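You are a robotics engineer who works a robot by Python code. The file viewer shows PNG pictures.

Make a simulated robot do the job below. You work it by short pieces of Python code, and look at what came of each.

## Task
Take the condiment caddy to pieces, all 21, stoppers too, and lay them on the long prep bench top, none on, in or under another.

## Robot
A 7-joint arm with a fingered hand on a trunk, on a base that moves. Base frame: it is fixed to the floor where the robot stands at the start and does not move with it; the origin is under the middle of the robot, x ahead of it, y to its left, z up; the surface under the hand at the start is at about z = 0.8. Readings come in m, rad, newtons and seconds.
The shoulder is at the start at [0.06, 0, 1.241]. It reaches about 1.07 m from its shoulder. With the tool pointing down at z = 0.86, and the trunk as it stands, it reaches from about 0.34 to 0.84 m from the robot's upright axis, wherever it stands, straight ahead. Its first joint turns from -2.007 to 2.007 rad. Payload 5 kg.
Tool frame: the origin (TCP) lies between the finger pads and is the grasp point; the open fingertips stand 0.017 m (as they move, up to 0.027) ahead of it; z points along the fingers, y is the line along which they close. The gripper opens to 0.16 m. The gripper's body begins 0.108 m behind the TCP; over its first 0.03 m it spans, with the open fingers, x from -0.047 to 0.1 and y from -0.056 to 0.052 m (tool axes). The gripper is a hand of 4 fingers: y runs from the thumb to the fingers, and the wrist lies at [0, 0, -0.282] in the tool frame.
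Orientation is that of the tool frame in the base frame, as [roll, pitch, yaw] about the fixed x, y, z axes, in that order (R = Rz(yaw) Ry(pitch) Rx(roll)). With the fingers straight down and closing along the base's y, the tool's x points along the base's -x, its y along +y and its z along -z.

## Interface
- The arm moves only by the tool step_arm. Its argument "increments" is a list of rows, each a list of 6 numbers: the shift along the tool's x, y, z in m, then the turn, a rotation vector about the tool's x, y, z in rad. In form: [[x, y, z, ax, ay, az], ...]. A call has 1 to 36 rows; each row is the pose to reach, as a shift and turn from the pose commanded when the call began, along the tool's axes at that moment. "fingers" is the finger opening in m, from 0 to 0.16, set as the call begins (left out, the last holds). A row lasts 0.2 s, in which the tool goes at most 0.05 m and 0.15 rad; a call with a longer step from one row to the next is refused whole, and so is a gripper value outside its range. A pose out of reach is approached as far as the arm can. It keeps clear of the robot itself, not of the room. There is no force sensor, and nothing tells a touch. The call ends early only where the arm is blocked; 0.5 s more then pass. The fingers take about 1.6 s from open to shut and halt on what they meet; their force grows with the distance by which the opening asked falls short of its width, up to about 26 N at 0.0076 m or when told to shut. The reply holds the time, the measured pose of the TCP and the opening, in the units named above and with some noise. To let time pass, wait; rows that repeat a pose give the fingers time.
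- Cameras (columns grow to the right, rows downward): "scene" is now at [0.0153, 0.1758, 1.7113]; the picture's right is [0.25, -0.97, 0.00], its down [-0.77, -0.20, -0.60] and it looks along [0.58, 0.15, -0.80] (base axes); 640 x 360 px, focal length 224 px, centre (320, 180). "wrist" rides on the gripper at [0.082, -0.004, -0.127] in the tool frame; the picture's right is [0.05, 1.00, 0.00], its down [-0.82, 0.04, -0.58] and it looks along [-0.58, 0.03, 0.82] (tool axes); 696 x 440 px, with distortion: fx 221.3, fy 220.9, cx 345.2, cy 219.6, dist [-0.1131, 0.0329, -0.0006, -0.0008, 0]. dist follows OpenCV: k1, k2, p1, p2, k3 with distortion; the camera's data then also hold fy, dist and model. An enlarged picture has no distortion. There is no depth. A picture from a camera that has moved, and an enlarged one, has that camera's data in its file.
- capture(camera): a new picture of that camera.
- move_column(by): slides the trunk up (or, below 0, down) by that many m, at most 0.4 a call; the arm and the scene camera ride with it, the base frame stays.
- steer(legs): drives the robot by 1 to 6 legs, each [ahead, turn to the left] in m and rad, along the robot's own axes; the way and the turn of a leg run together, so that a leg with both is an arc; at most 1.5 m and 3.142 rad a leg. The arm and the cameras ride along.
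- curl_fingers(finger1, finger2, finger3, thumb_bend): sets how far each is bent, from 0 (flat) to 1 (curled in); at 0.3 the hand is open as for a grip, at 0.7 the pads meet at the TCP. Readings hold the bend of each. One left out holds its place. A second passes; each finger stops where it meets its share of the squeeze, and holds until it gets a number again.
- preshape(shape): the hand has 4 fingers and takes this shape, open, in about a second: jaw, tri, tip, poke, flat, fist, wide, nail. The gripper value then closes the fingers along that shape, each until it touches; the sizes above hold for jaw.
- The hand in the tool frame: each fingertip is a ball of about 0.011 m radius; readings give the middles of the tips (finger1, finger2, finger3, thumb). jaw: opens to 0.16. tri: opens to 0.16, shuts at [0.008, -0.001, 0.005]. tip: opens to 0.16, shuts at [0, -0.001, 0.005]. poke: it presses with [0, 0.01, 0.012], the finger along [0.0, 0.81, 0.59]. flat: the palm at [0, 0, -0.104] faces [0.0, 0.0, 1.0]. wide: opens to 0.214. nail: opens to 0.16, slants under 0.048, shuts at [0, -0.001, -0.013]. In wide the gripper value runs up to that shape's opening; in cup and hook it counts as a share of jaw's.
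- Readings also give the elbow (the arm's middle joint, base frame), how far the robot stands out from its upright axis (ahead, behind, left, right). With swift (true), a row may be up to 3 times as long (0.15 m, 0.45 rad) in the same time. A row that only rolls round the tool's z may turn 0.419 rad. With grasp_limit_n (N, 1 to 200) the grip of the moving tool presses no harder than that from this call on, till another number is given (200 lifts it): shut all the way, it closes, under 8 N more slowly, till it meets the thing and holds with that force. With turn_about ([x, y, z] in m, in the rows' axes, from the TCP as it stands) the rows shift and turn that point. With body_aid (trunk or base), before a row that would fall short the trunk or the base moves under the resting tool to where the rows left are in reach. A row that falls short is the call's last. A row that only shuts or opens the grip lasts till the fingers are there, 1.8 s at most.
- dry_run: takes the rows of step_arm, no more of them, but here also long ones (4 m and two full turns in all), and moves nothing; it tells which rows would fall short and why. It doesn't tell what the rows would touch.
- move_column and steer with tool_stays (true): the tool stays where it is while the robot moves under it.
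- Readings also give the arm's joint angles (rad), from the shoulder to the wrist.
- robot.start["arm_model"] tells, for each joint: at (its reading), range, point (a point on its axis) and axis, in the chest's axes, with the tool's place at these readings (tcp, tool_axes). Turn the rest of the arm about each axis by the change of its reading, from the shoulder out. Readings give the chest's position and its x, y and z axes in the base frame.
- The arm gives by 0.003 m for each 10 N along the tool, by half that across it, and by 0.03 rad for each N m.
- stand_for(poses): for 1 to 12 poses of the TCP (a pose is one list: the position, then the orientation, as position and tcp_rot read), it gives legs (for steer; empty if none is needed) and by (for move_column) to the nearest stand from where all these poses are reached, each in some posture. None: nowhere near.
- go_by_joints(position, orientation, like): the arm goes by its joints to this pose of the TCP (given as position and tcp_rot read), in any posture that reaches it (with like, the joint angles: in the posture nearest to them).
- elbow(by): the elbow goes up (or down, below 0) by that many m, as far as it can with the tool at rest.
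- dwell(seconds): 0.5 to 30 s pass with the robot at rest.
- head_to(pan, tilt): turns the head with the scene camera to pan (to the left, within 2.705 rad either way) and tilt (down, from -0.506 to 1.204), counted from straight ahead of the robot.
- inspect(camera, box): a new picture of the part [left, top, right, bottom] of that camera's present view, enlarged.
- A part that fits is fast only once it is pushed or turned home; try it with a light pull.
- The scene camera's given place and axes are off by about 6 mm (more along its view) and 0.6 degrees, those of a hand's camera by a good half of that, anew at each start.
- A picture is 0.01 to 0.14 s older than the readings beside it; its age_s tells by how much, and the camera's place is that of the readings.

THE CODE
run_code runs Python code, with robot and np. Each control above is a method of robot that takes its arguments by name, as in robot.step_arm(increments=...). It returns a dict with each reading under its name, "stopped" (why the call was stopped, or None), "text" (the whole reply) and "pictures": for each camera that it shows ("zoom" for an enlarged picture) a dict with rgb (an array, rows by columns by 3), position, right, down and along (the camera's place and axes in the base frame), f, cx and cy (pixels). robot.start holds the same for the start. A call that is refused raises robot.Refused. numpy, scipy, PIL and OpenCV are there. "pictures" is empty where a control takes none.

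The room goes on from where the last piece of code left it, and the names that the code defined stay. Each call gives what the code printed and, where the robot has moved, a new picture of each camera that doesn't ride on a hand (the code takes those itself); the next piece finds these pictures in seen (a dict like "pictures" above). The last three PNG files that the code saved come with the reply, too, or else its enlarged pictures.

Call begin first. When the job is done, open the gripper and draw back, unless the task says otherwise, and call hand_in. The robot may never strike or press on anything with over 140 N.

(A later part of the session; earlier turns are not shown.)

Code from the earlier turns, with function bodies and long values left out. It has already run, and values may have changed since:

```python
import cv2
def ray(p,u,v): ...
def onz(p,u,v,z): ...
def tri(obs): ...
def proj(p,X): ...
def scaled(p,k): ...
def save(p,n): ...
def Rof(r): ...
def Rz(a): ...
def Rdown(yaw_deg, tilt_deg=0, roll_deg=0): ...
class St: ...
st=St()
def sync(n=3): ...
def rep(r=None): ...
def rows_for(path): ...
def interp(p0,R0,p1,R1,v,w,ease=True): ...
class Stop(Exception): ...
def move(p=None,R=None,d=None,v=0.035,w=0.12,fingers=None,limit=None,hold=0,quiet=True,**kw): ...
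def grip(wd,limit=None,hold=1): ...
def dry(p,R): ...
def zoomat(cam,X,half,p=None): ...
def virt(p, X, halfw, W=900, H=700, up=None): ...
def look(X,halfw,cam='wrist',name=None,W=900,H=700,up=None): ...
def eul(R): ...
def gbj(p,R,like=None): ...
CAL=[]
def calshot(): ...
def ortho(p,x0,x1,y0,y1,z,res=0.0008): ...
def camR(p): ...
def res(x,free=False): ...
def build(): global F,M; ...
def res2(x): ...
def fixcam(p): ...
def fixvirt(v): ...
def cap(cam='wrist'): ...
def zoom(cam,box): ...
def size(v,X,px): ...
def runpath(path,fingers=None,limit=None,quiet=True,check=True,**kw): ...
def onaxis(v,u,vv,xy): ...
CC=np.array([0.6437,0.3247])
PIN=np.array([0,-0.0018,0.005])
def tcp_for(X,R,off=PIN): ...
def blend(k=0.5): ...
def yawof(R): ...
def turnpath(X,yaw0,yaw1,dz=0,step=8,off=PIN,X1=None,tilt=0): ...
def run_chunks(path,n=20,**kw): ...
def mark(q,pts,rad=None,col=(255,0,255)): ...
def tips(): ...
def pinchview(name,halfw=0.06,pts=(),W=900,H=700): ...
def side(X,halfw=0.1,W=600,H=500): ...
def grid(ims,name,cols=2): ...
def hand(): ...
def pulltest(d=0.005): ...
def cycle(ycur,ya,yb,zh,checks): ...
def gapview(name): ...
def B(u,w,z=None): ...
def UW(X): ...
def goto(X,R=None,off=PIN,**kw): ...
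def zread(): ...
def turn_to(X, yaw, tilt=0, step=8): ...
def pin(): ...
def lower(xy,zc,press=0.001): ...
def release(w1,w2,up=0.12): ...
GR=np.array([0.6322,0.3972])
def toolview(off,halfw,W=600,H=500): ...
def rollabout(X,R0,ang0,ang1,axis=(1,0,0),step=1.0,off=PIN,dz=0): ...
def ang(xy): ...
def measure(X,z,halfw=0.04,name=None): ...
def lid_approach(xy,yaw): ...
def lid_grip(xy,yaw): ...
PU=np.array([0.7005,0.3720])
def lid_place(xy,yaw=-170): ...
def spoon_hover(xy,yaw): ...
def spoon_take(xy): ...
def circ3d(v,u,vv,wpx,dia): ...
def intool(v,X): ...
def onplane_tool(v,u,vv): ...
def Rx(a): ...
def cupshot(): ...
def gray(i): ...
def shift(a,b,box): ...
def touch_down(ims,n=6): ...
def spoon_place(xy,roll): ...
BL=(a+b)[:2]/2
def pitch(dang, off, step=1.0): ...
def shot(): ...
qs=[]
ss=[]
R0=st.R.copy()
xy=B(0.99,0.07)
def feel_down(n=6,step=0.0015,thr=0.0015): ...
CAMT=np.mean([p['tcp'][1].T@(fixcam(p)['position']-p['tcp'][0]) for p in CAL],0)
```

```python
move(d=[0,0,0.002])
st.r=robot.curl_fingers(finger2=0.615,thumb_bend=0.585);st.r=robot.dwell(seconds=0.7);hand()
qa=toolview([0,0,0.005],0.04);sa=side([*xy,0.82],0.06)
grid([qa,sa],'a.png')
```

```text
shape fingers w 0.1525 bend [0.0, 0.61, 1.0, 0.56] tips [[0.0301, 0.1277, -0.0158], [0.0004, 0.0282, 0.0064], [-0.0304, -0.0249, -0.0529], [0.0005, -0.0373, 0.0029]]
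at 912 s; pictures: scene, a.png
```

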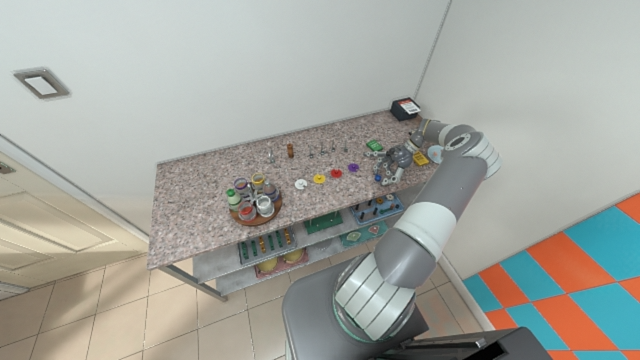

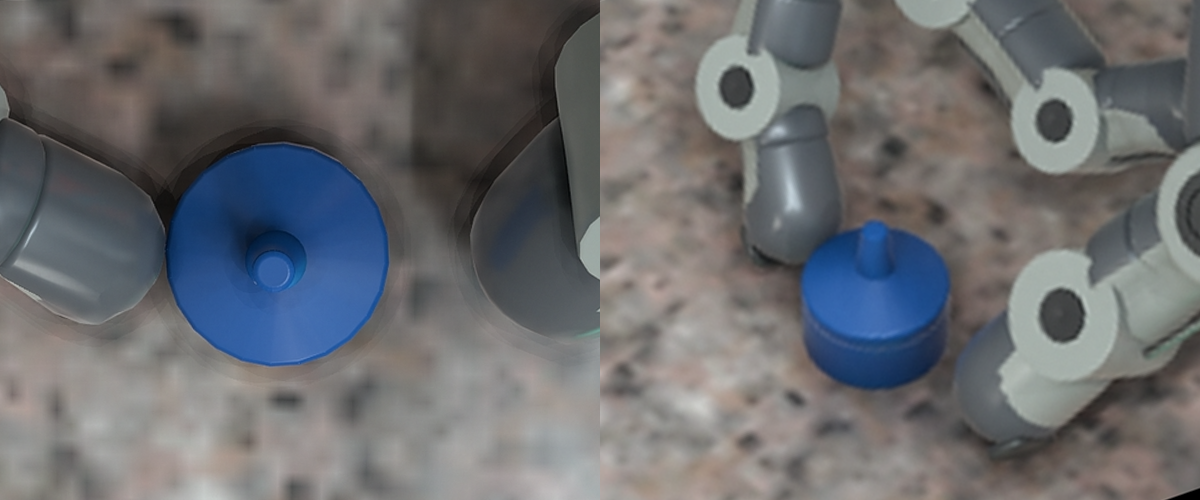

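```python
move(d=0.003*st.R[:,1]);move(d=[0,0,0.03],v=0.008);move(d=[0,0,0.12],v=0.03)
grip(0.046,hold=4);hand()
robot.head_to(pan=0.248,tilt=0.925)
turn_to([*B(0.7,0.12),1.02],-60,0)
turn_to([*GR,1.02],60,0);turn_to([*GR,0.975],99,0);blend(0.6)
va=look([*GR,0.925],0.04,W=600,H=500)
print(st.r['joint angles']);print(dry(tcp_for([*GR,0.925],Rdown(99,-48)),Rdown(99,-48)))
turn_to([*GR,0.975],99,-22);blend(0.5)
vb=look([*GR,0.925],0.04,W=600,H=500)
grid([mark(va,[[*GR,0.9424],[*GR,0.927]]),mark(vb,[[*GR,0.9424],[*GR,0.927]])],'a.png');print(st.r['joint angles'])
```

```text
shape tip w 0.0466 bend [0.01, 0.59, 0.04, 0.58] tips [[0.03, 0.1251, -0.0148], [0.0007, 0.0333, 0.0057], [-0.0298, 0.1213, -0.0128], [0.0, -0.036, 0.004]]
[0.192, 0.927, 1.065, 1.564, -1.255, 1.395, -2.466]
every row is in reach
fingertips at the last pose, as now bent (base frame): [[0.508, 0.372, 0.961], [0.598, 0.391, 0.924], [0.502, 0.412, 0.916], [0.666, 0.403, 0.926]]
[-0.175, 0.942, 0.784, 1.328, -1.426, 1.782, -2.599]
at 929 s; pictures: scene, a.png
```

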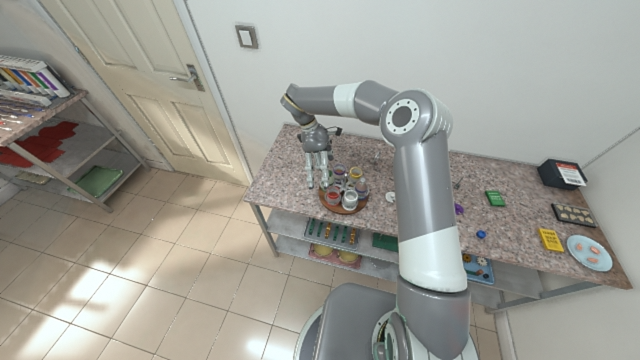

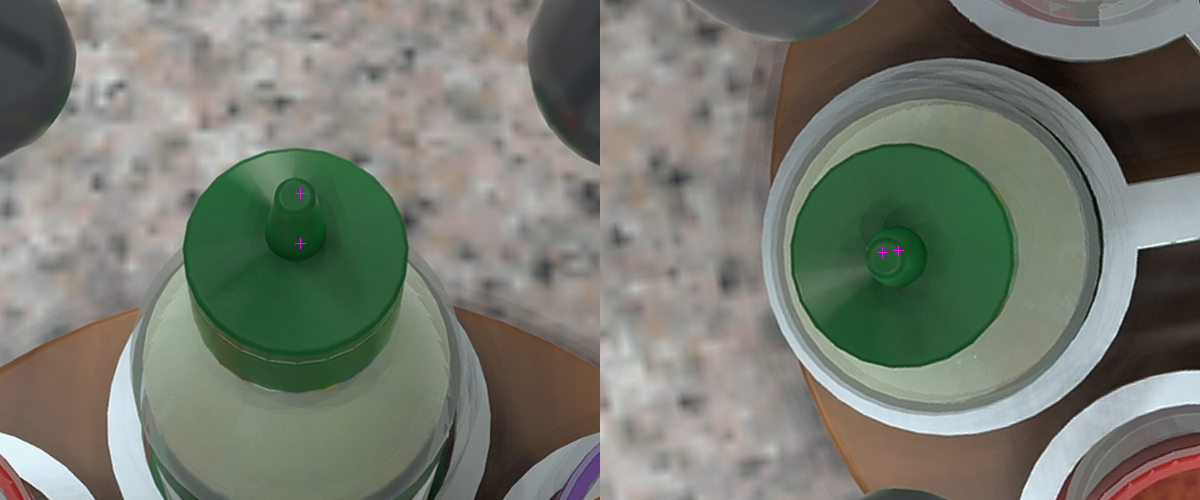

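```python
a=onz(va,296,195,0.9424);b=onz(vb,285,256,0.9424);print(a,b);GR=(a+b)[:2]/2
goto([*GR,0.9195],v=0.012);blend(0.3)
grip(0.0,limit=200,hold=4);hand()
inw=(CC-GR)/np.linalg.norm(CC-GR)
move(d=[0,0,0.002],v=0.001);move(d=[*(0.003*inw),0],v=0.001);move(d=[0,0,-0.002],v=0.001)
st.r=robot.curl_fingers(finger1=0,finger3=0.735)
for i in range(6):
    st.r=robot.curl_fingers(finger3=0.735);st.r=robot.dwell(seconds=1)
    if st.r['bend'][2]>0.72:break
qs=[];ss=[]
def shot():
    qs.append(toolview([0,0,0.015],0.06));ss.append(side([*GR,0.89],0.08));print(st.tilt,end=' ');rep();hand()
shot()
pitch(12,PIN);shot()
pitch(4,PIN);move(d=[0,0,0.002],v=0.001);shot()
grid(qs+ss,'a.png',3)
```

```text
[0.6318 0.3969 0.9424] [0.6317 0.3969 0.9424]
shape tip w 0.0262 bend [0.19, 0.64, 0.2, 0.63] tips [[0.0303, 0.1023, 0.0019], [-0.0005, 0.0216, 0.0053], [-0.0302, 0.1032, 0.0009], [-0.0002, -0.0257, 0.0037]]
-22 t=942 pos [0.6306 0.3965 0.9259] err mm [0.3 0.7 1.5] rot err deg [ 0.   0.  -0.1] w 0.1402 stopped None
shape fingers w 0.1402 bend [0.0, 0.65, 0.73, 0.63] tips [[0.0302, 0.1259, -0.0161], [-0.0006, 0.021, 0.0067], [-0.0301, 0.0042, 0.002], [0.0006, -0.0255, 0.002]]
-34 t=946 pos [0.6307 0.3965 0.9263] err mm [ 0.6 -0.2  2.4] rot err deg [ 0.1  0.1 -0.1] w 0.1405 stopped None
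shape fingers w 0.1405 bend [0.0, 0.65, 0.73, 0.63] tips [[0.0302, 0.1259, -0.0161], [-0.0006, 0.021, 0.0067], [-0.0301, 0.0042, 0.002], [0.0006, -0.0255, 0.002]]
-38 t=949 pos [0.631  0.3982 0.9276] err mm [0.9 1.3 1.9] rot err deg [0.2 0.2 0.2] w 0.1407 stopped None
shape fingers w 0.1407 bend [0.0, 0.65, 0.73, 0.63] tips [[0.0302, 0.1259, -0.0161], [-0.0006, 0.021, 0.0067], [-0.0297, 0.003, 0.0012], [0.0003, -0.0253, 0.0048]]
at 949 s; pictures: scene, a.png
```

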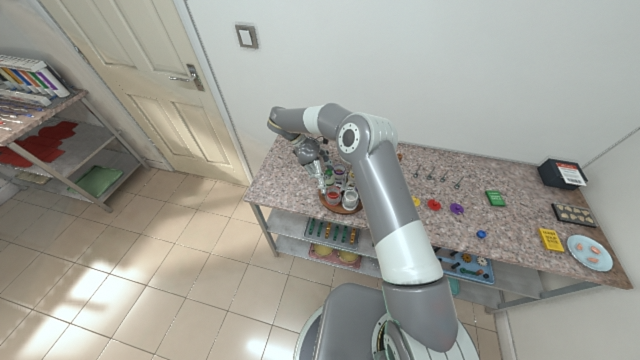

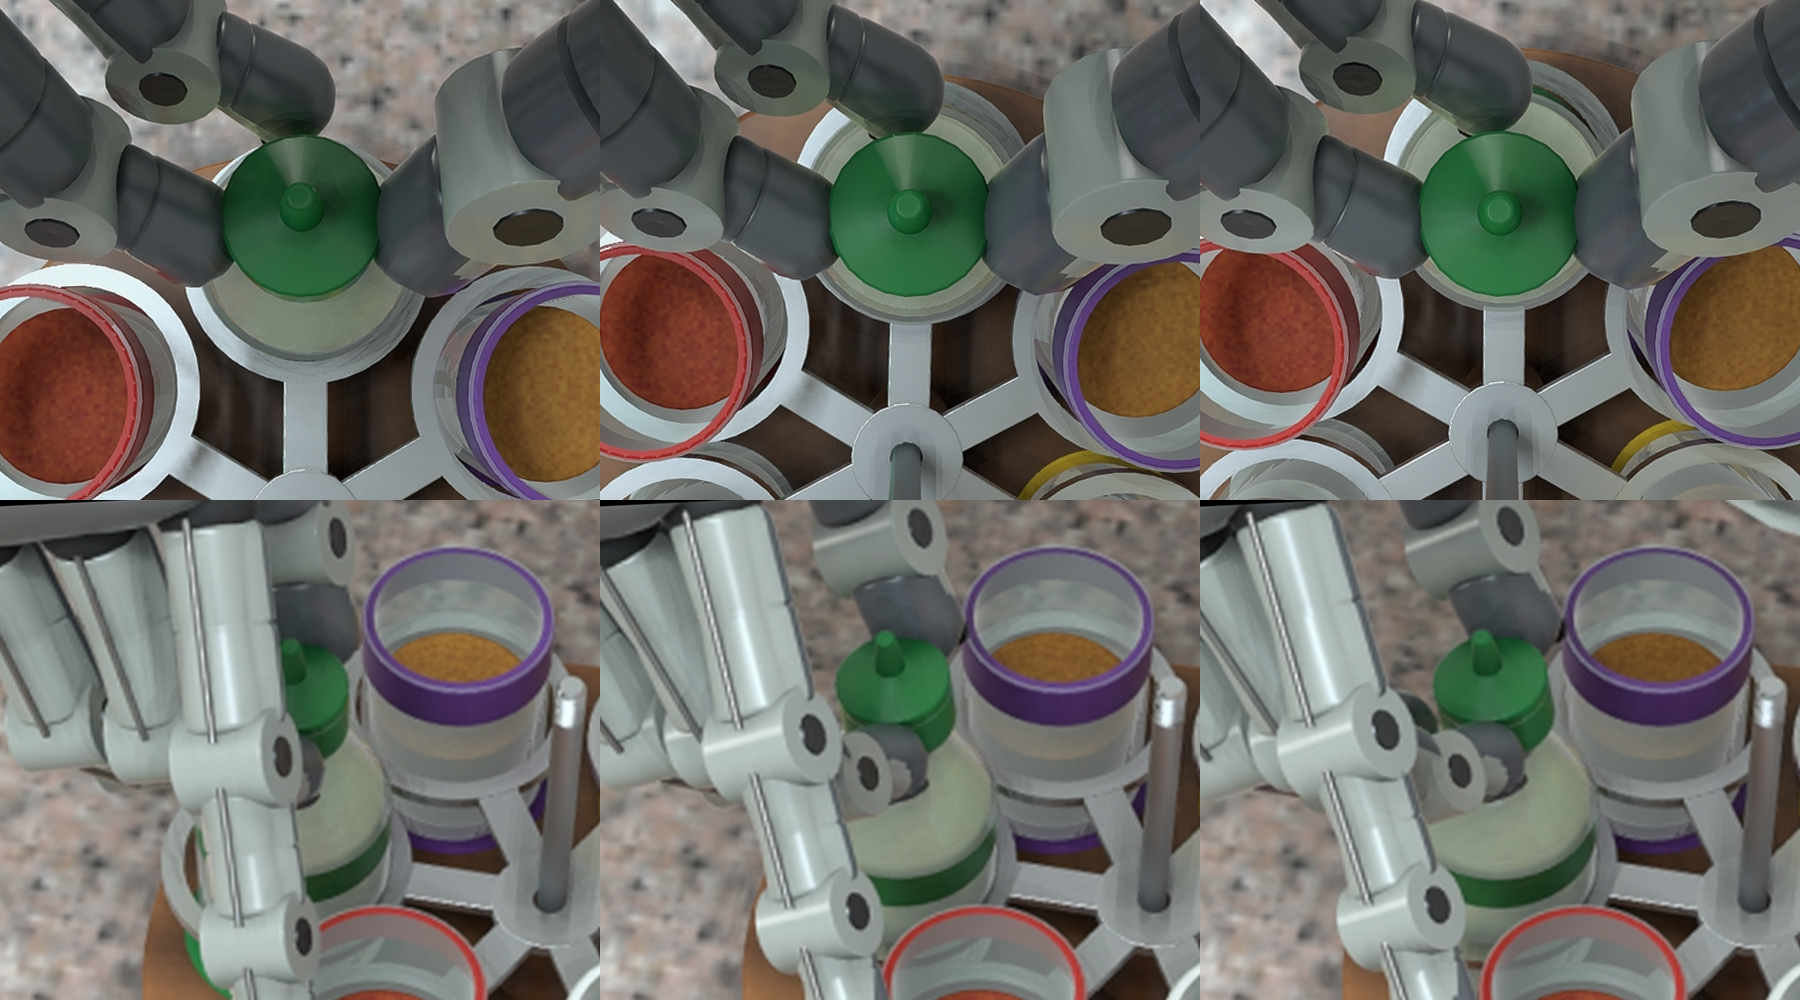

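```python
qs=[];ss=[]
for i in range(3):
    pitch(3,PIN);move(d=[0,0,0.0007],v=0.001);shot()
grid(qs+ss,'a.png',3);print(st.r['joint angles'])
```

```text
-41 t=951 pos [0.6306 0.3962 0.9274] err mm [ 0.5 -0.9  1.2] rot err deg [ 0.4  0.3 -0. ] w 0.1408 stopped None
shape fingers w 0.1408 bend [0.0, 0.65, 0.73, 0.63] tips [[0.0302, 0.1259, -0.0161], [-0.0006, 0.021, 0.0067], [-0.0297, 0.0025, 0.0016], [0.0003, -0.0253, 0.0048]]
-44 t=953 pos [0.6301 0.3981 0.9283] err mm [0.1 0.8 1.6] rot err deg [0.5 0.3 0.2] w 0.1403 stopped None
shape fingers w 0.1403 bend [0.0, 0.65, 0.74, 0.63] tips [[0.0302, 0.1259, -0.0161], [-0.0006, 0.021, 0.0067], [-0.0297, 0.0025, 0.0016], [0.0003, -0.0253, 0.0048]]
-47 t=956 pos [0.6305 0.3987 0.9284] err mm [0.5 1.2 1.2] rot err deg [0.4 0.3 0.1] w 0.1404 stopped None
shape fingers w 0.1404 bend [0.0, 0.65, 0.74, 0.63] tips [[0.0302, 0.1259, -0.0161], [0.0001, 0.0204, 0.0061], [-0.0298, 0.002, 0.0012], [0.0003, -0.0253, 0.0048]]
[-0.552, 1.176, 0.403, 0.981, -1.63, 2.175, -2.871]
at 956 s; pictures: scene, a.png
```

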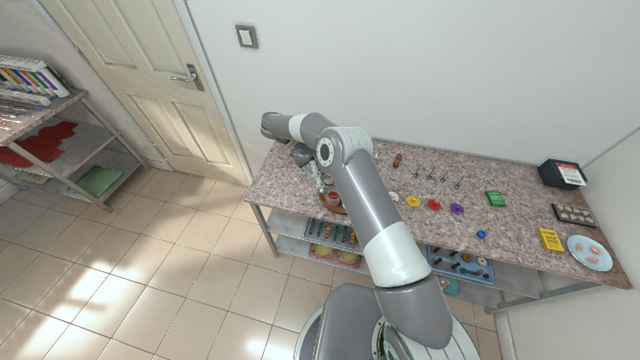

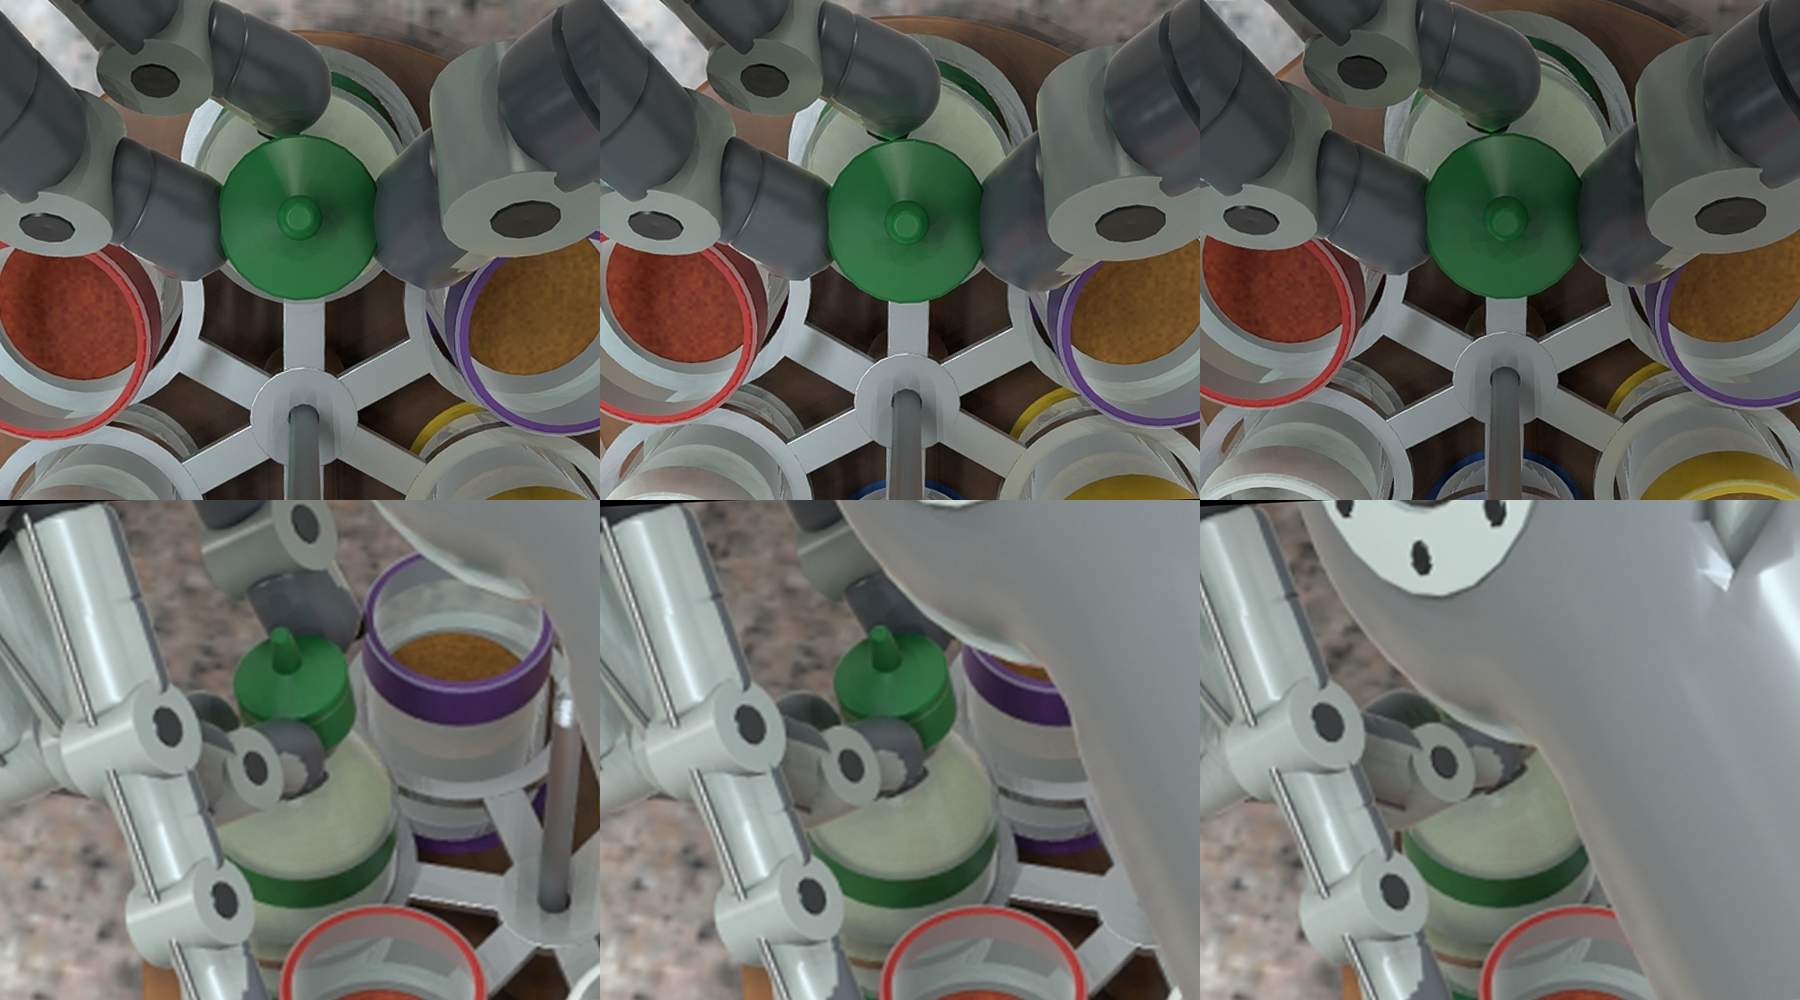

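```python
qs=[];ss=[]
R0=st.R.copy();runpath(rollabout(pin(),R0,0,-9,axis=(0,1,0),step=1.0,dz=0.003));st.tilt+=9
shot()
move(d=[0,0,0.007],v=0.0015,hold=1);shot()
grid(qs+ss,'a.png',2)
```

```text
-38 t=958 pos [0.6308 0.3957 0.9321] err mm [ 0.7 -1.2  1.3] rot err deg [-0.2 -0.   0.2] w 0.1406 stopped None
shape fingers w 0.1406 bend [0.0, 0.65, 0.73, 0.63] tips [[0.0302, 0.1259, -0.0161], [-0.0007, 0.0202, 0.0052], [-0.0303, 0.0043, 0.0004], [0.0003, -0.0253, 0.0048]]
-38 t=960 pos [0.6305 0.3966 0.9384] err mm [ 0.4 -0.3  0.6] rot err deg [-0.2 -0.   0.2] w 0.1406 stopped None
shape fingers w 0.1406 bend [0.0, 0.65, 0.73, 0.63] tips [[0.0302, 0.1259, -0.0161], [-0.0007, 0.0202, 0.0052], [-0.0303, 0.0043, 0.0004], [0.0003, -0.0253, 0.0048]]
at 961 s; pictures: scene, a.png
```

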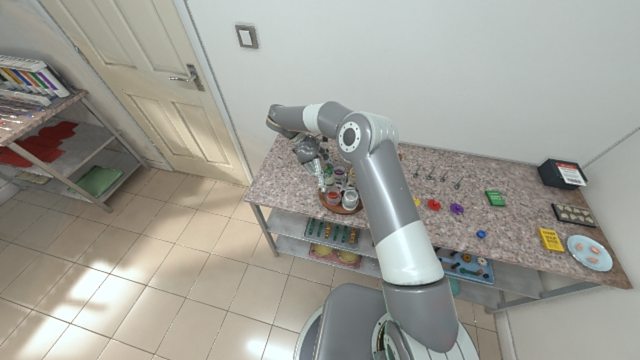

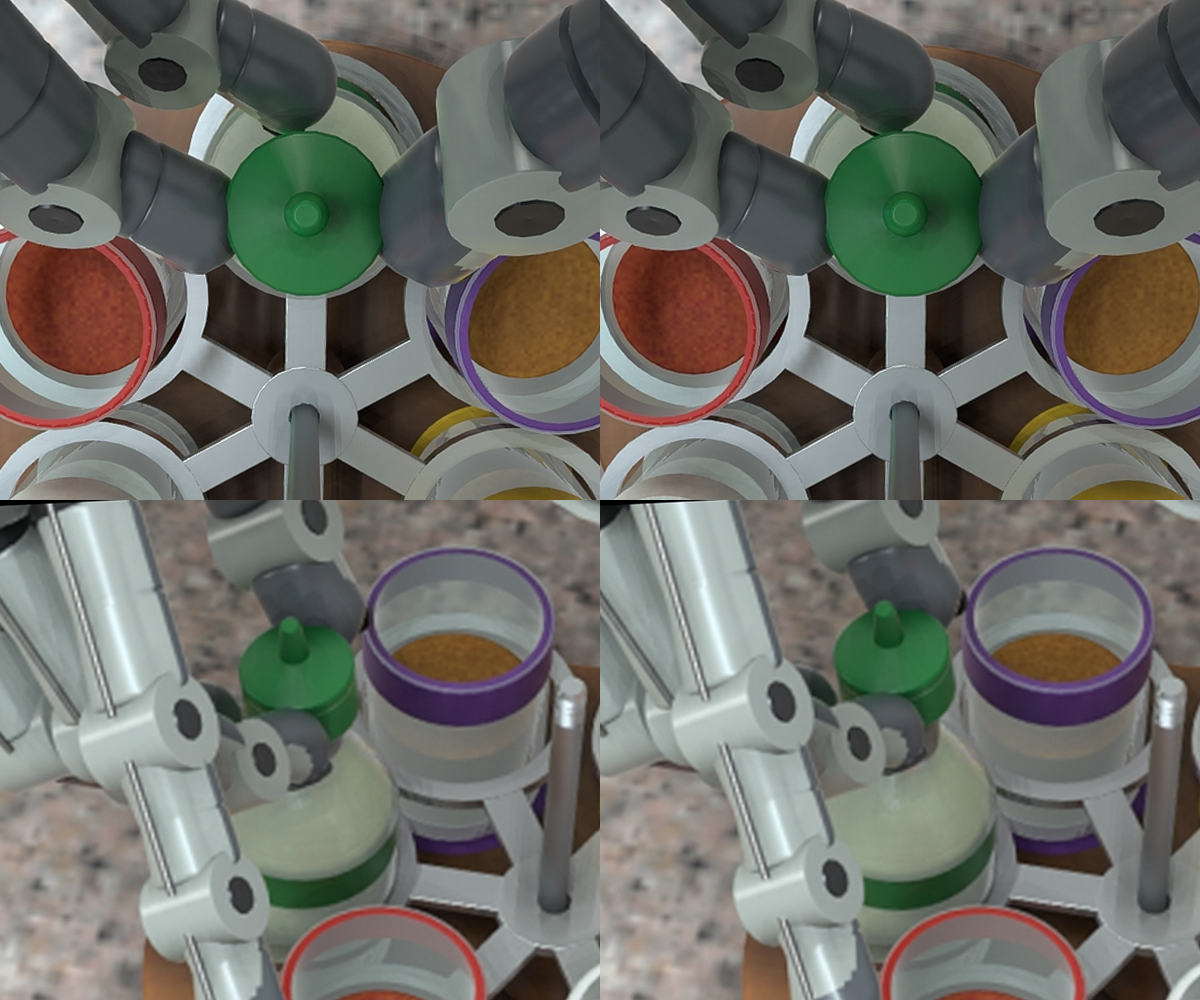

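```python
move(d=[0,0,0.012],v=0.003);move(d=[0,0,0.06],v=0.012,hold=1)
for i in range(4):
    st.r=robot.curl_fingers(finger3=1.0)
    if st.r['bend'][2]>0.96:break
hand()
turn_to([*GR,1.02],80,-5)
turn_to([*B(0.62,0.10),1.02],-30,-10)
xy=B(1.06,0.062)
turn_to([*xy,0.92],-80,-32)
goto([*xy,0.84],v=0.015);blend(0.5);goto([*xy,0.819],v=0.006);blend(0.3);print(st.r['joint angles'])
feel_down(5,thr=0.0012)
robot.head_to(pan=-0.35,tilt=0.925)
grid([toolview([0,0,0.005],0.04),side([*xy,0.82],0.08)],'a.png');hand()
```

```text
shape fingers w 0.1406 bend [0.0, 0.65, 0.99, 0.63] tips [[0.0302, 0.1259, -0.0161], [-0.0007, 0.0202, 0.0052], [-0.03, -0.0259, -0.0495], [0.0003, -0.0253, 0.0048]]
[1.098, 1.316, 0.466, 0.876, -0.634, 1.721, -1.356]
0.8184 diff 0.002 | 
shape fingers w 0.1406 bend [0.0, 0.65, 0.99, 0.63] tips [[0.0302, 0.1259, -0.0161], [-0.0007, 0.0202, 0.0052], [-0.0301, -0.0252, -0.0504], [0.0003, -0.0253, 0.0048]]
at 986 s; pictures: scene, a.png
```

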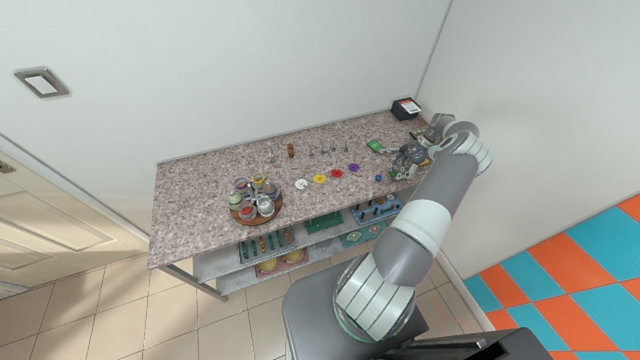

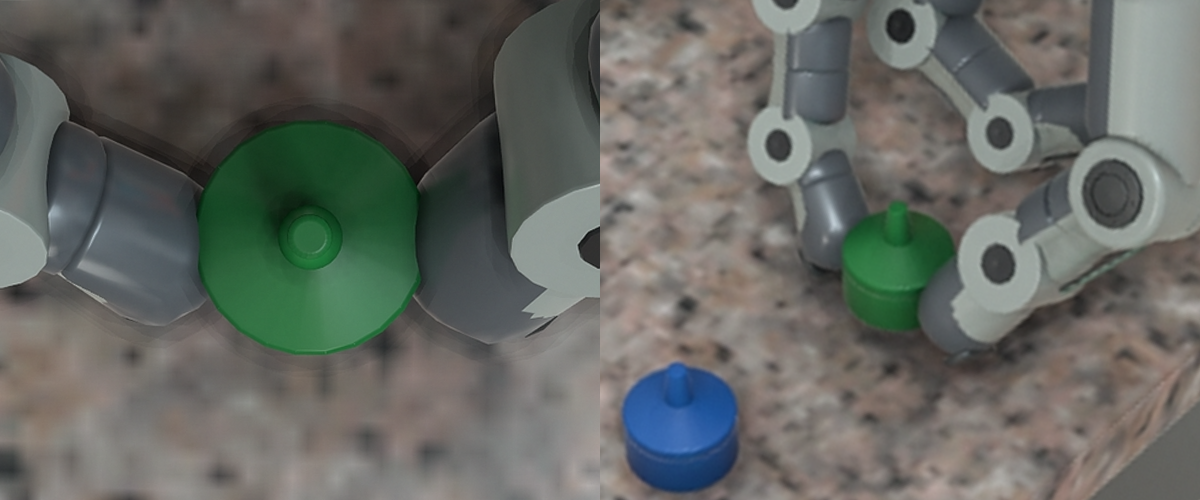

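```python
blend(0.5)
goto([*xy,0.8145],v=0.0015);st.r=robot.dwell(seconds=0.5);rep()
st.r=robot.curl_fingers(finger2=0.61,thumb_bend=0.585);st.r=robot.dwell(seconds=0.7);hand()
qa=toolview([0,0,0.005],0.04)
move(d=0.002*st.R[:,1]);move(d=[0,0,0.03],v=0.008);move(d=[0,0,0.12],v=0.03)
grid([qa,side([*xy,0.82],0.08)],'a.png')
grip(0.042,hold=4);hand()
robot.head_to(pan=0.1,tilt=0.925)
turn_to([*B(0.7,0.12),1.0],-120,0)
turn_to([*BL,0.97],-170,0);blend(0.6)
va=look([*BL,0.91],0.05,W=600,H=500)
save(mark(va,[[*BL,0.924]],0.012),'b.png')
```

```text
t=988 pos [ 0.6774 -0.3143  0.8202] err mm [ 1.6 -0.7  1.5] rot err deg [-0.2  0.2  0.2] w 0.1408 stopped None
shape fingers w 0.1569 bend [0.0, 0.61, 1.0, 0.56] tips [[0.0302, 0.1259, -0.0161], [-0.0001, 0.0281, 0.0058], [-0.0297, -0.0251, -0.0522], [0.0005, -0.0424, 0.0044]]
shape tip w 0.0438 bend [0.01, 0.59, 0.01, 0.59] tips [[0.0302, 0.1252, -0.0146], [0.0001, 0.0322, 0.006], [-0.0298, 0.1241, -0.0146], [0.0003, -0.0342, 0.0035]]
at 1003 s; pictures: scene, a.png, b.png
```

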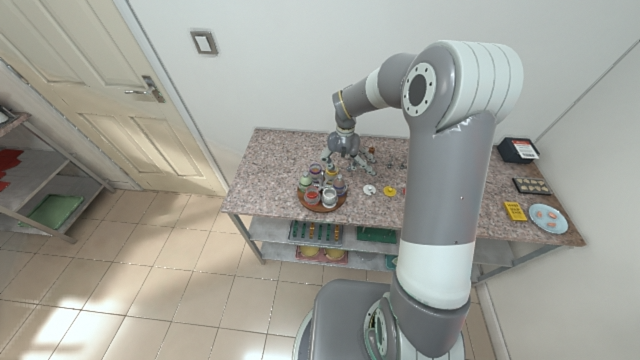

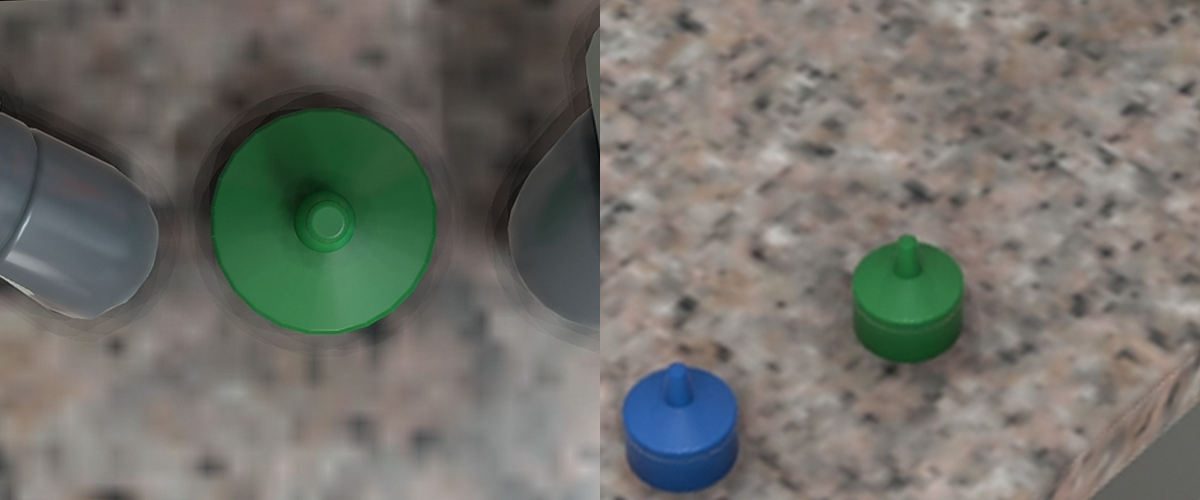

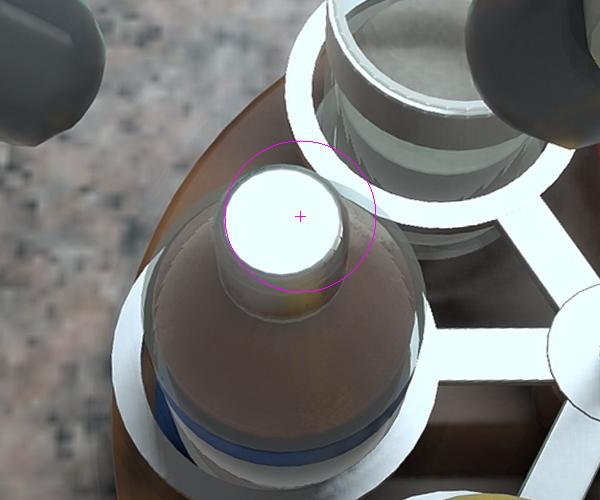

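```python
X=onz(va,284,221,0.924);print(X,np.linalg.norm(X[:2]-CC));BL=X[:2]
def ringc(a): return CC+0.0732*np.array([np.cos(np.radians(a)),np.sin(np.radians(a))])
def vessel_lift(xy,z,a,limit=20,hw=0.07):
    goto([*xy,z],v=0.012);blend(0.3)
    grip(0.0,limit=limit,hold=4);st.r=robot.curl_fingers(finger1=0,finger3=0);hand()
    qa=toolview([0,0,0.03],hw)
    c=ringc(a);dd=c-np.array(xy);print('centre by',dd)
    move(d=[0,0,0.003],v=0.0015);move(d=[*dd,0.003],v=0.0015)
    move(d=[0,0,0.02],v=0.004,hold=1);hand()
    return [qa,toolview([0,0,0.03],hw),side([*xy,0.87],0.10)]
qs=vessel_lift(BL,0.9165,-80.4)
grid(qs,'a.png',3)
```

```text
[0.6557 0.2539 0.924 ] 0.07184883096568456
shape fingers w 0.1334 bend [0.05, 0.68, 0.01, 0.64] tips [[0.0295, 0.12, -0.0095], [0.0003, 0.0143, 0.0061], [-0.0301, 0.1234, -0.0143], [-0.0001, -0.0246, 0.0045]]
centre by [ 0.0002 -0.0013]
shape fingers w 0.1353 bend [0.04, 0.68, 0.03, 0.64] tips [[0.0308, 0.1215, -0.0126], [0.0003, 0.0143, 0.0061], [-0.0299, 0.1219, -0.0116], [-0.0001, -0.0246, 0.0045]]
at 1013 s; pictures: scene, a.png
```

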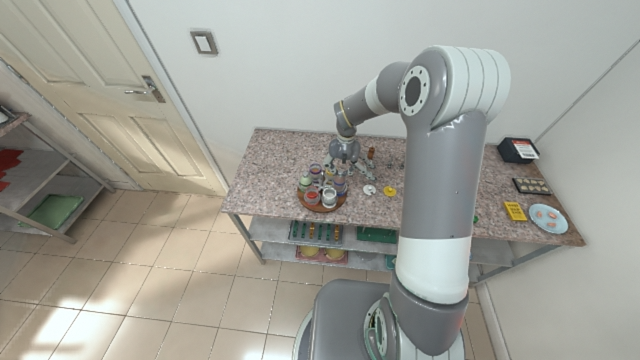

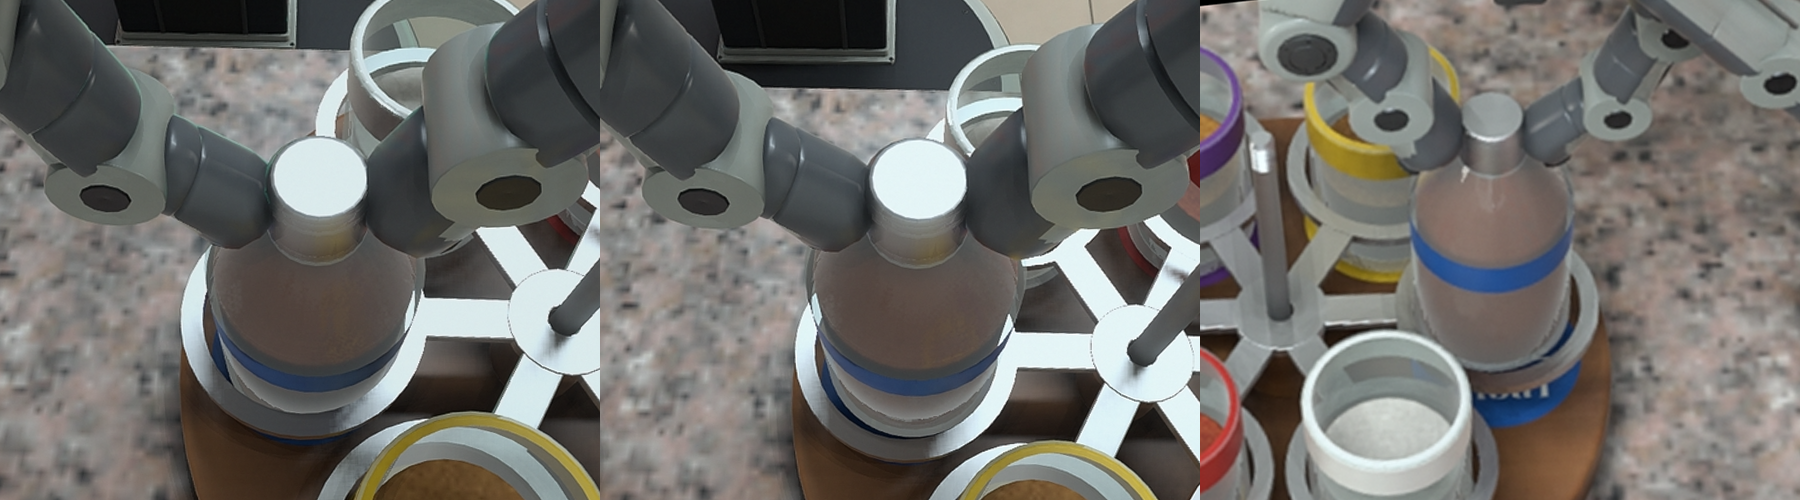

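```python
move(d=[0,0,0.02],v=0.005);move(d=[0,0,0.06],v=0.015,hold=1)
sa=side([*BL,0.85],0.10)
xy=B(0.62,0.262)
st.v=0.02;turn_to([*xy,1.02],-170);st.v=0.03
goto([*xy,0.925],v=0.015);blend(0.5);goto([*xy,0.908],v=0.005);blend(0.3)
feel_down(9,thr=0.0025)
grid([sa,toolview([0,0,0.04],0.07),side([*xy,0.85],0.10)],'a.png',3)
```

```text
0.9065 diff -0.0002 | 0.905 diff 0.001 | 0.9035 diff 0.0004 | 0.902 diff 0.0017 | 0.9005 diff 0.0008 | 0.899 diff 0.0008 | 0.8975 diff 0.001 | 0.896 diff 0.0004 | 0.8945 diff 0.0015 |
at 1033 s; pictures: scene, a.png
```

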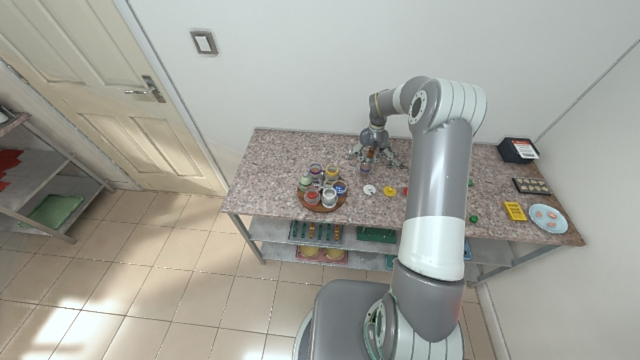

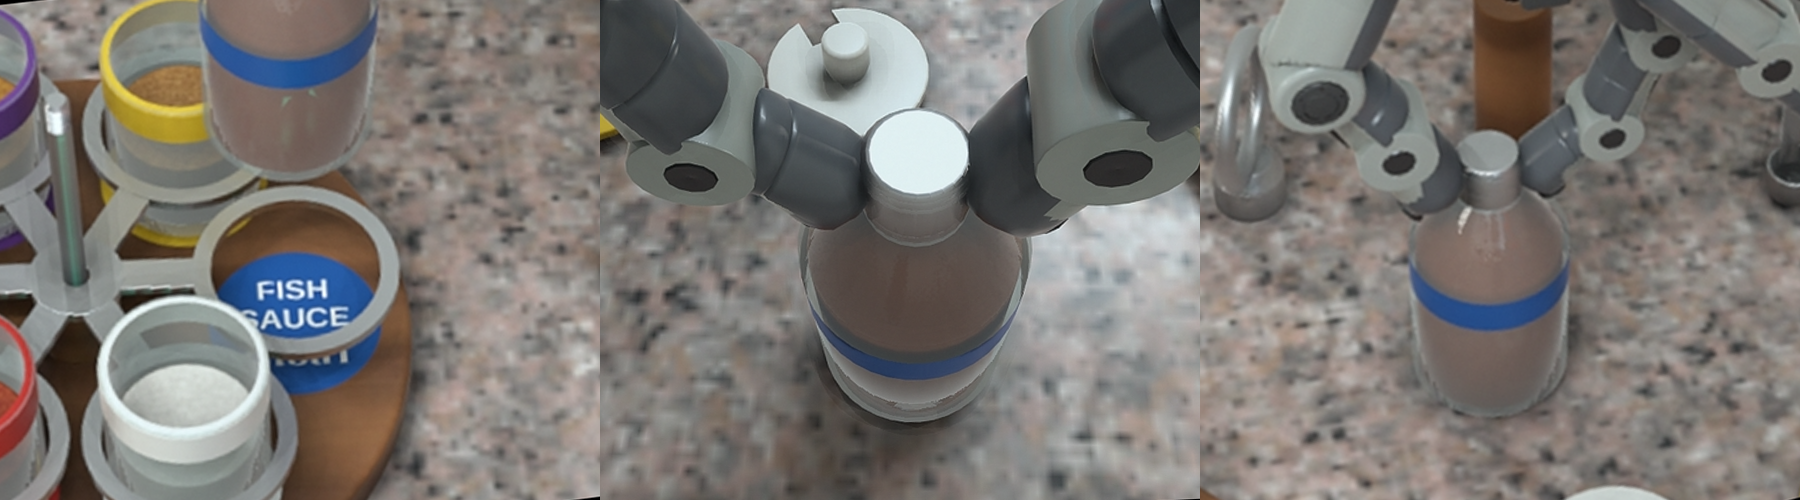

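```python
feel_down(5,thr=0.003)
grid([toolview([0,0,0.04],0.07),side([*xy,0.85],0.10)],'a.png',2)
```

```text
0.893 diff 0.0029 | 0.8915 diff 0.0045 |
at 1035 s; pictures: scene, a.png
```

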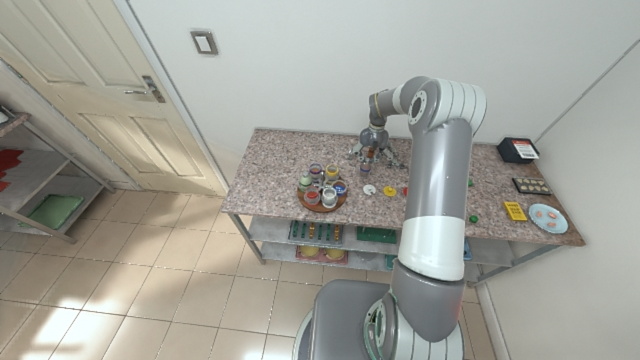

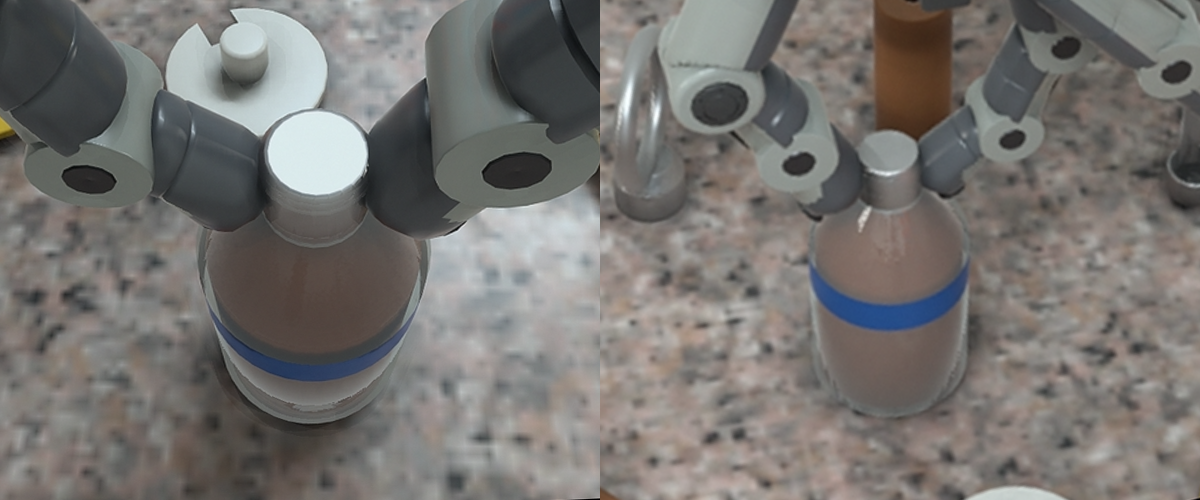

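```python
move(d=[0,0,0.003],v=0.002);release(0.028,0.044,up=0.12)
sa=side([*xy,0.85],0.10)
turn_to([*GR,1.0],9);goto([*GR,0.97],v=0.02);blend(0.6)
va=look([*GR,0.91],0.05,W=600,H=500)
grid([sa,mark(va,[[*GR,0.924]],0.0105)],'a.png')
```

```text
at 1049 s; pictures: scene, a.png
```

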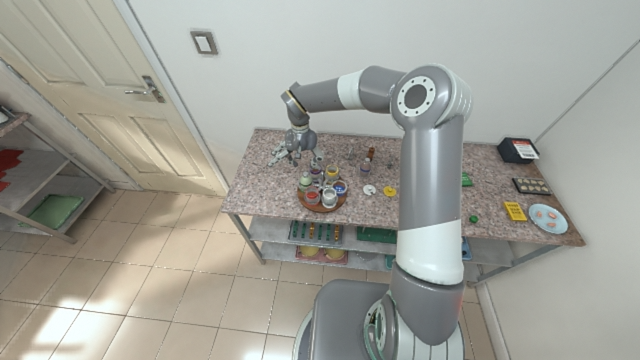

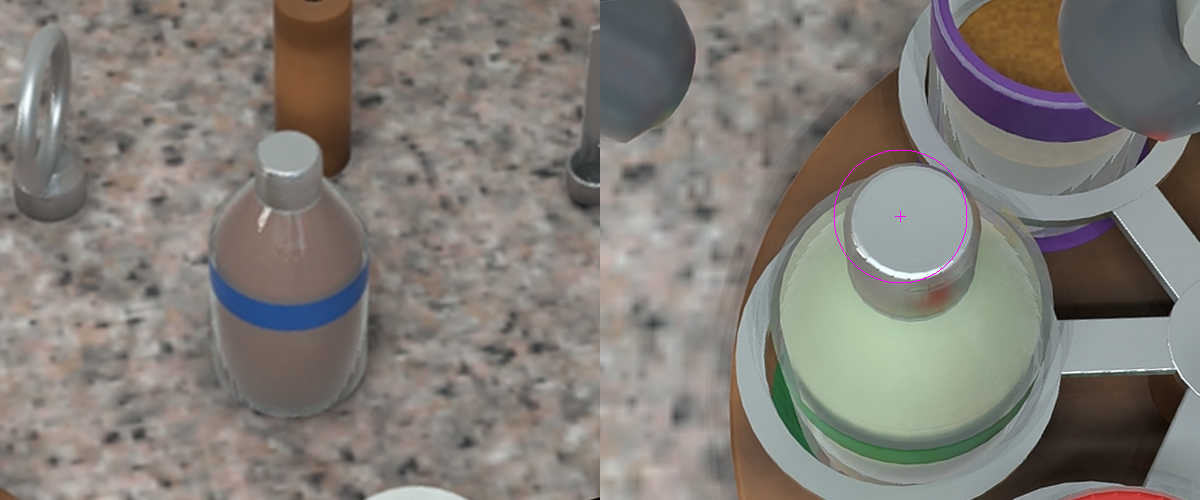

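```python
X=onz(va,312,221,0.924);print(X,np.linalg.norm(X[:2]-CC));GR=X[:2]
qs=vessel_lift(GR,0.9165,99.6)
move(d=[0,0,0.02],v=0.005);goto([*pin()[:2],1.06],v=0.015,hold=1);hand()
qs.append(side([*GR,0.88],0.14))
grid(qs,'a.png',2)
```

```text
[0.6313 0.395  0.924 ] 0.0713392260406777
shape fingers w 0.132 bend [0.04, 0.67, 0.03, 0.65] tips [[0.0306, 0.1221, -0.011], [0.0001, 0.0173, 0.0055], [-0.0295, 0.1223, -0.0136], [0.0003, -0.0217, 0.003]]
centre by [0.0002 0.0019]
shape fingers w 0.1329 bend [0.04, 0.67, 0.0, 0.65] tips [[0.031, 0.1207, -0.0121], [0.0001, 0.0173, 0.0055], [-0.0296, 0.1261, -0.0159], [0.0003, -0.0217, 0.003]]
shape fingers w 0.1329 bend [0.04, 0.67, 0.0, 0.65] tips [[0.031, 0.1207, -0.0121], [0.0001, 0.0173, 0.0055], [-0.0296, 0.1261, -0.0159], [0.0003, -0.0217, 0.003]]
at 1063 s; pictures: scene, a.png
```

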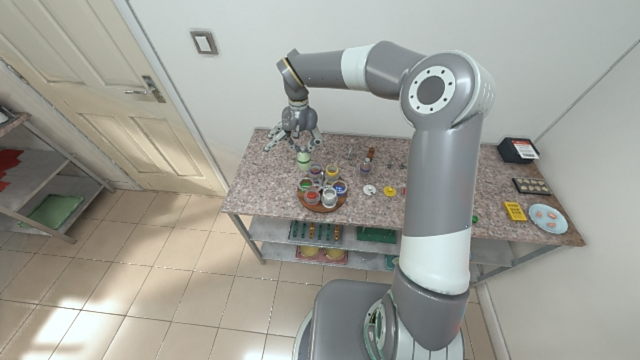

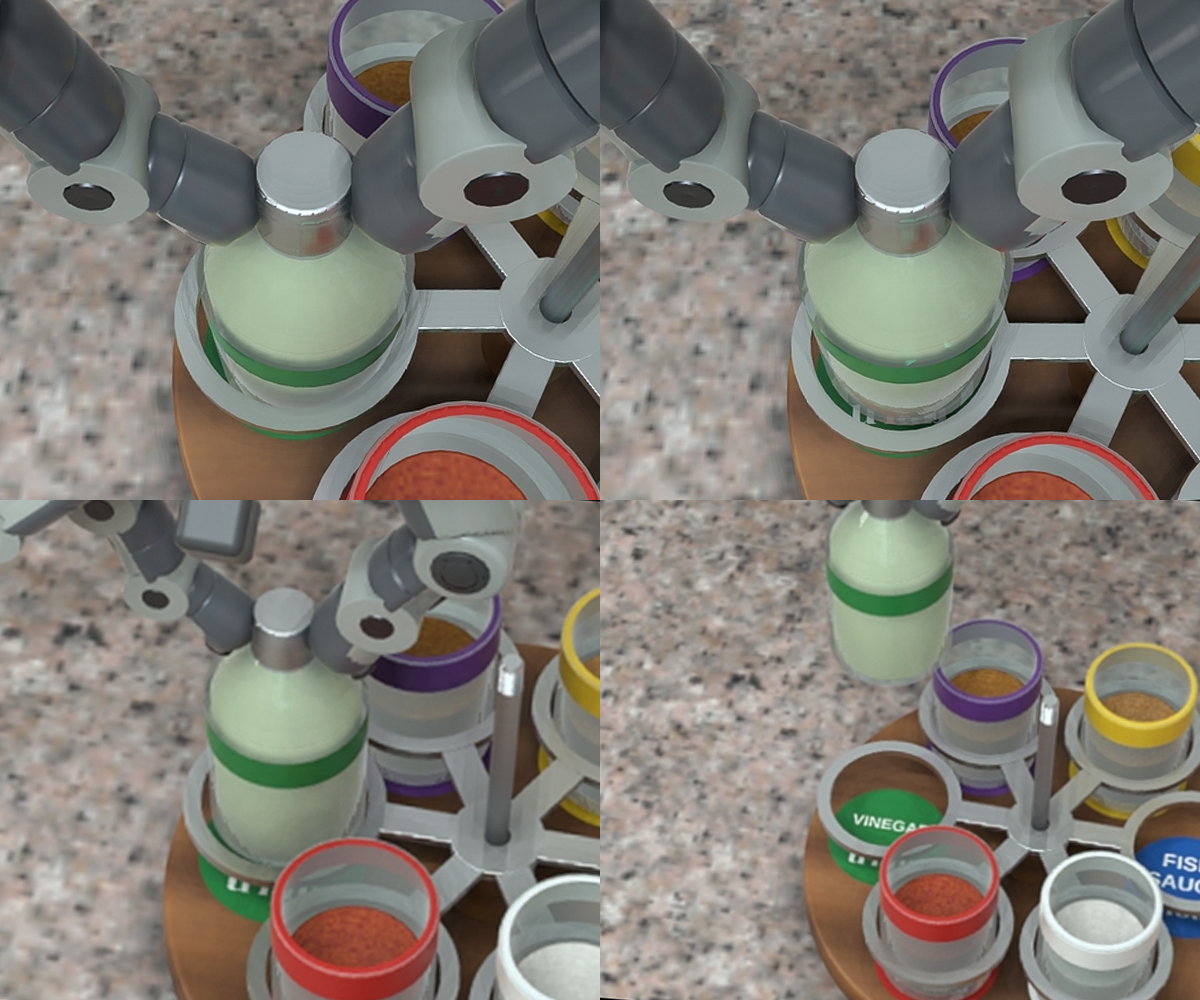

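```python
xy=B(0.725,0.255)
st.v=0.02;turn_to([*xy,1.06],-170,step=6);st.v=0.03
goto([*xy,0.92],v=0.015);blend(0.5);goto([*xy,0.899],v=0.005);blend(0.3)
df=feel_down(7,thr=0.003)
if df<0.003: raise Stop('no touch')
move(d=[0,0,0.002],v=0.002);qa=toolview([0,0,0.04],0.07);release(0.028,0.044,up=0.12)
grip(0.072)
turn_to([*PU,1.0],-95);goto([*PU,0.96],v=0.02);blend(0.6)
va=look([*PU,0.88],0.05,W=600,H=500)
def markcirc(v,xy,z,r):
    im=v['rgb'].copy();t=np.linspace(0,2*np.pi,60)
    uv=proj(v,np.stack([xy[0]+r*np.cos(t),xy[1]+r*np.sin(t),np.full(60,z)],-1))
    cv2.polylines(im,[uv.astype(np.int32)],True,(255,0,255),1);return mark(dict(v,rgb=im),[[*xy,z]])
grid([qa,markcirc(va,PU,0.888,0.0265),side([*B(0.68,0.25),0.85],0.14)],'a.png',3)
```

```text
0.8974 diff 0.0005 | 0.8959 diff 0.0018 | 0.8944 diff 0.0034 |
at 1091 s; pictures: scene, a.png
```

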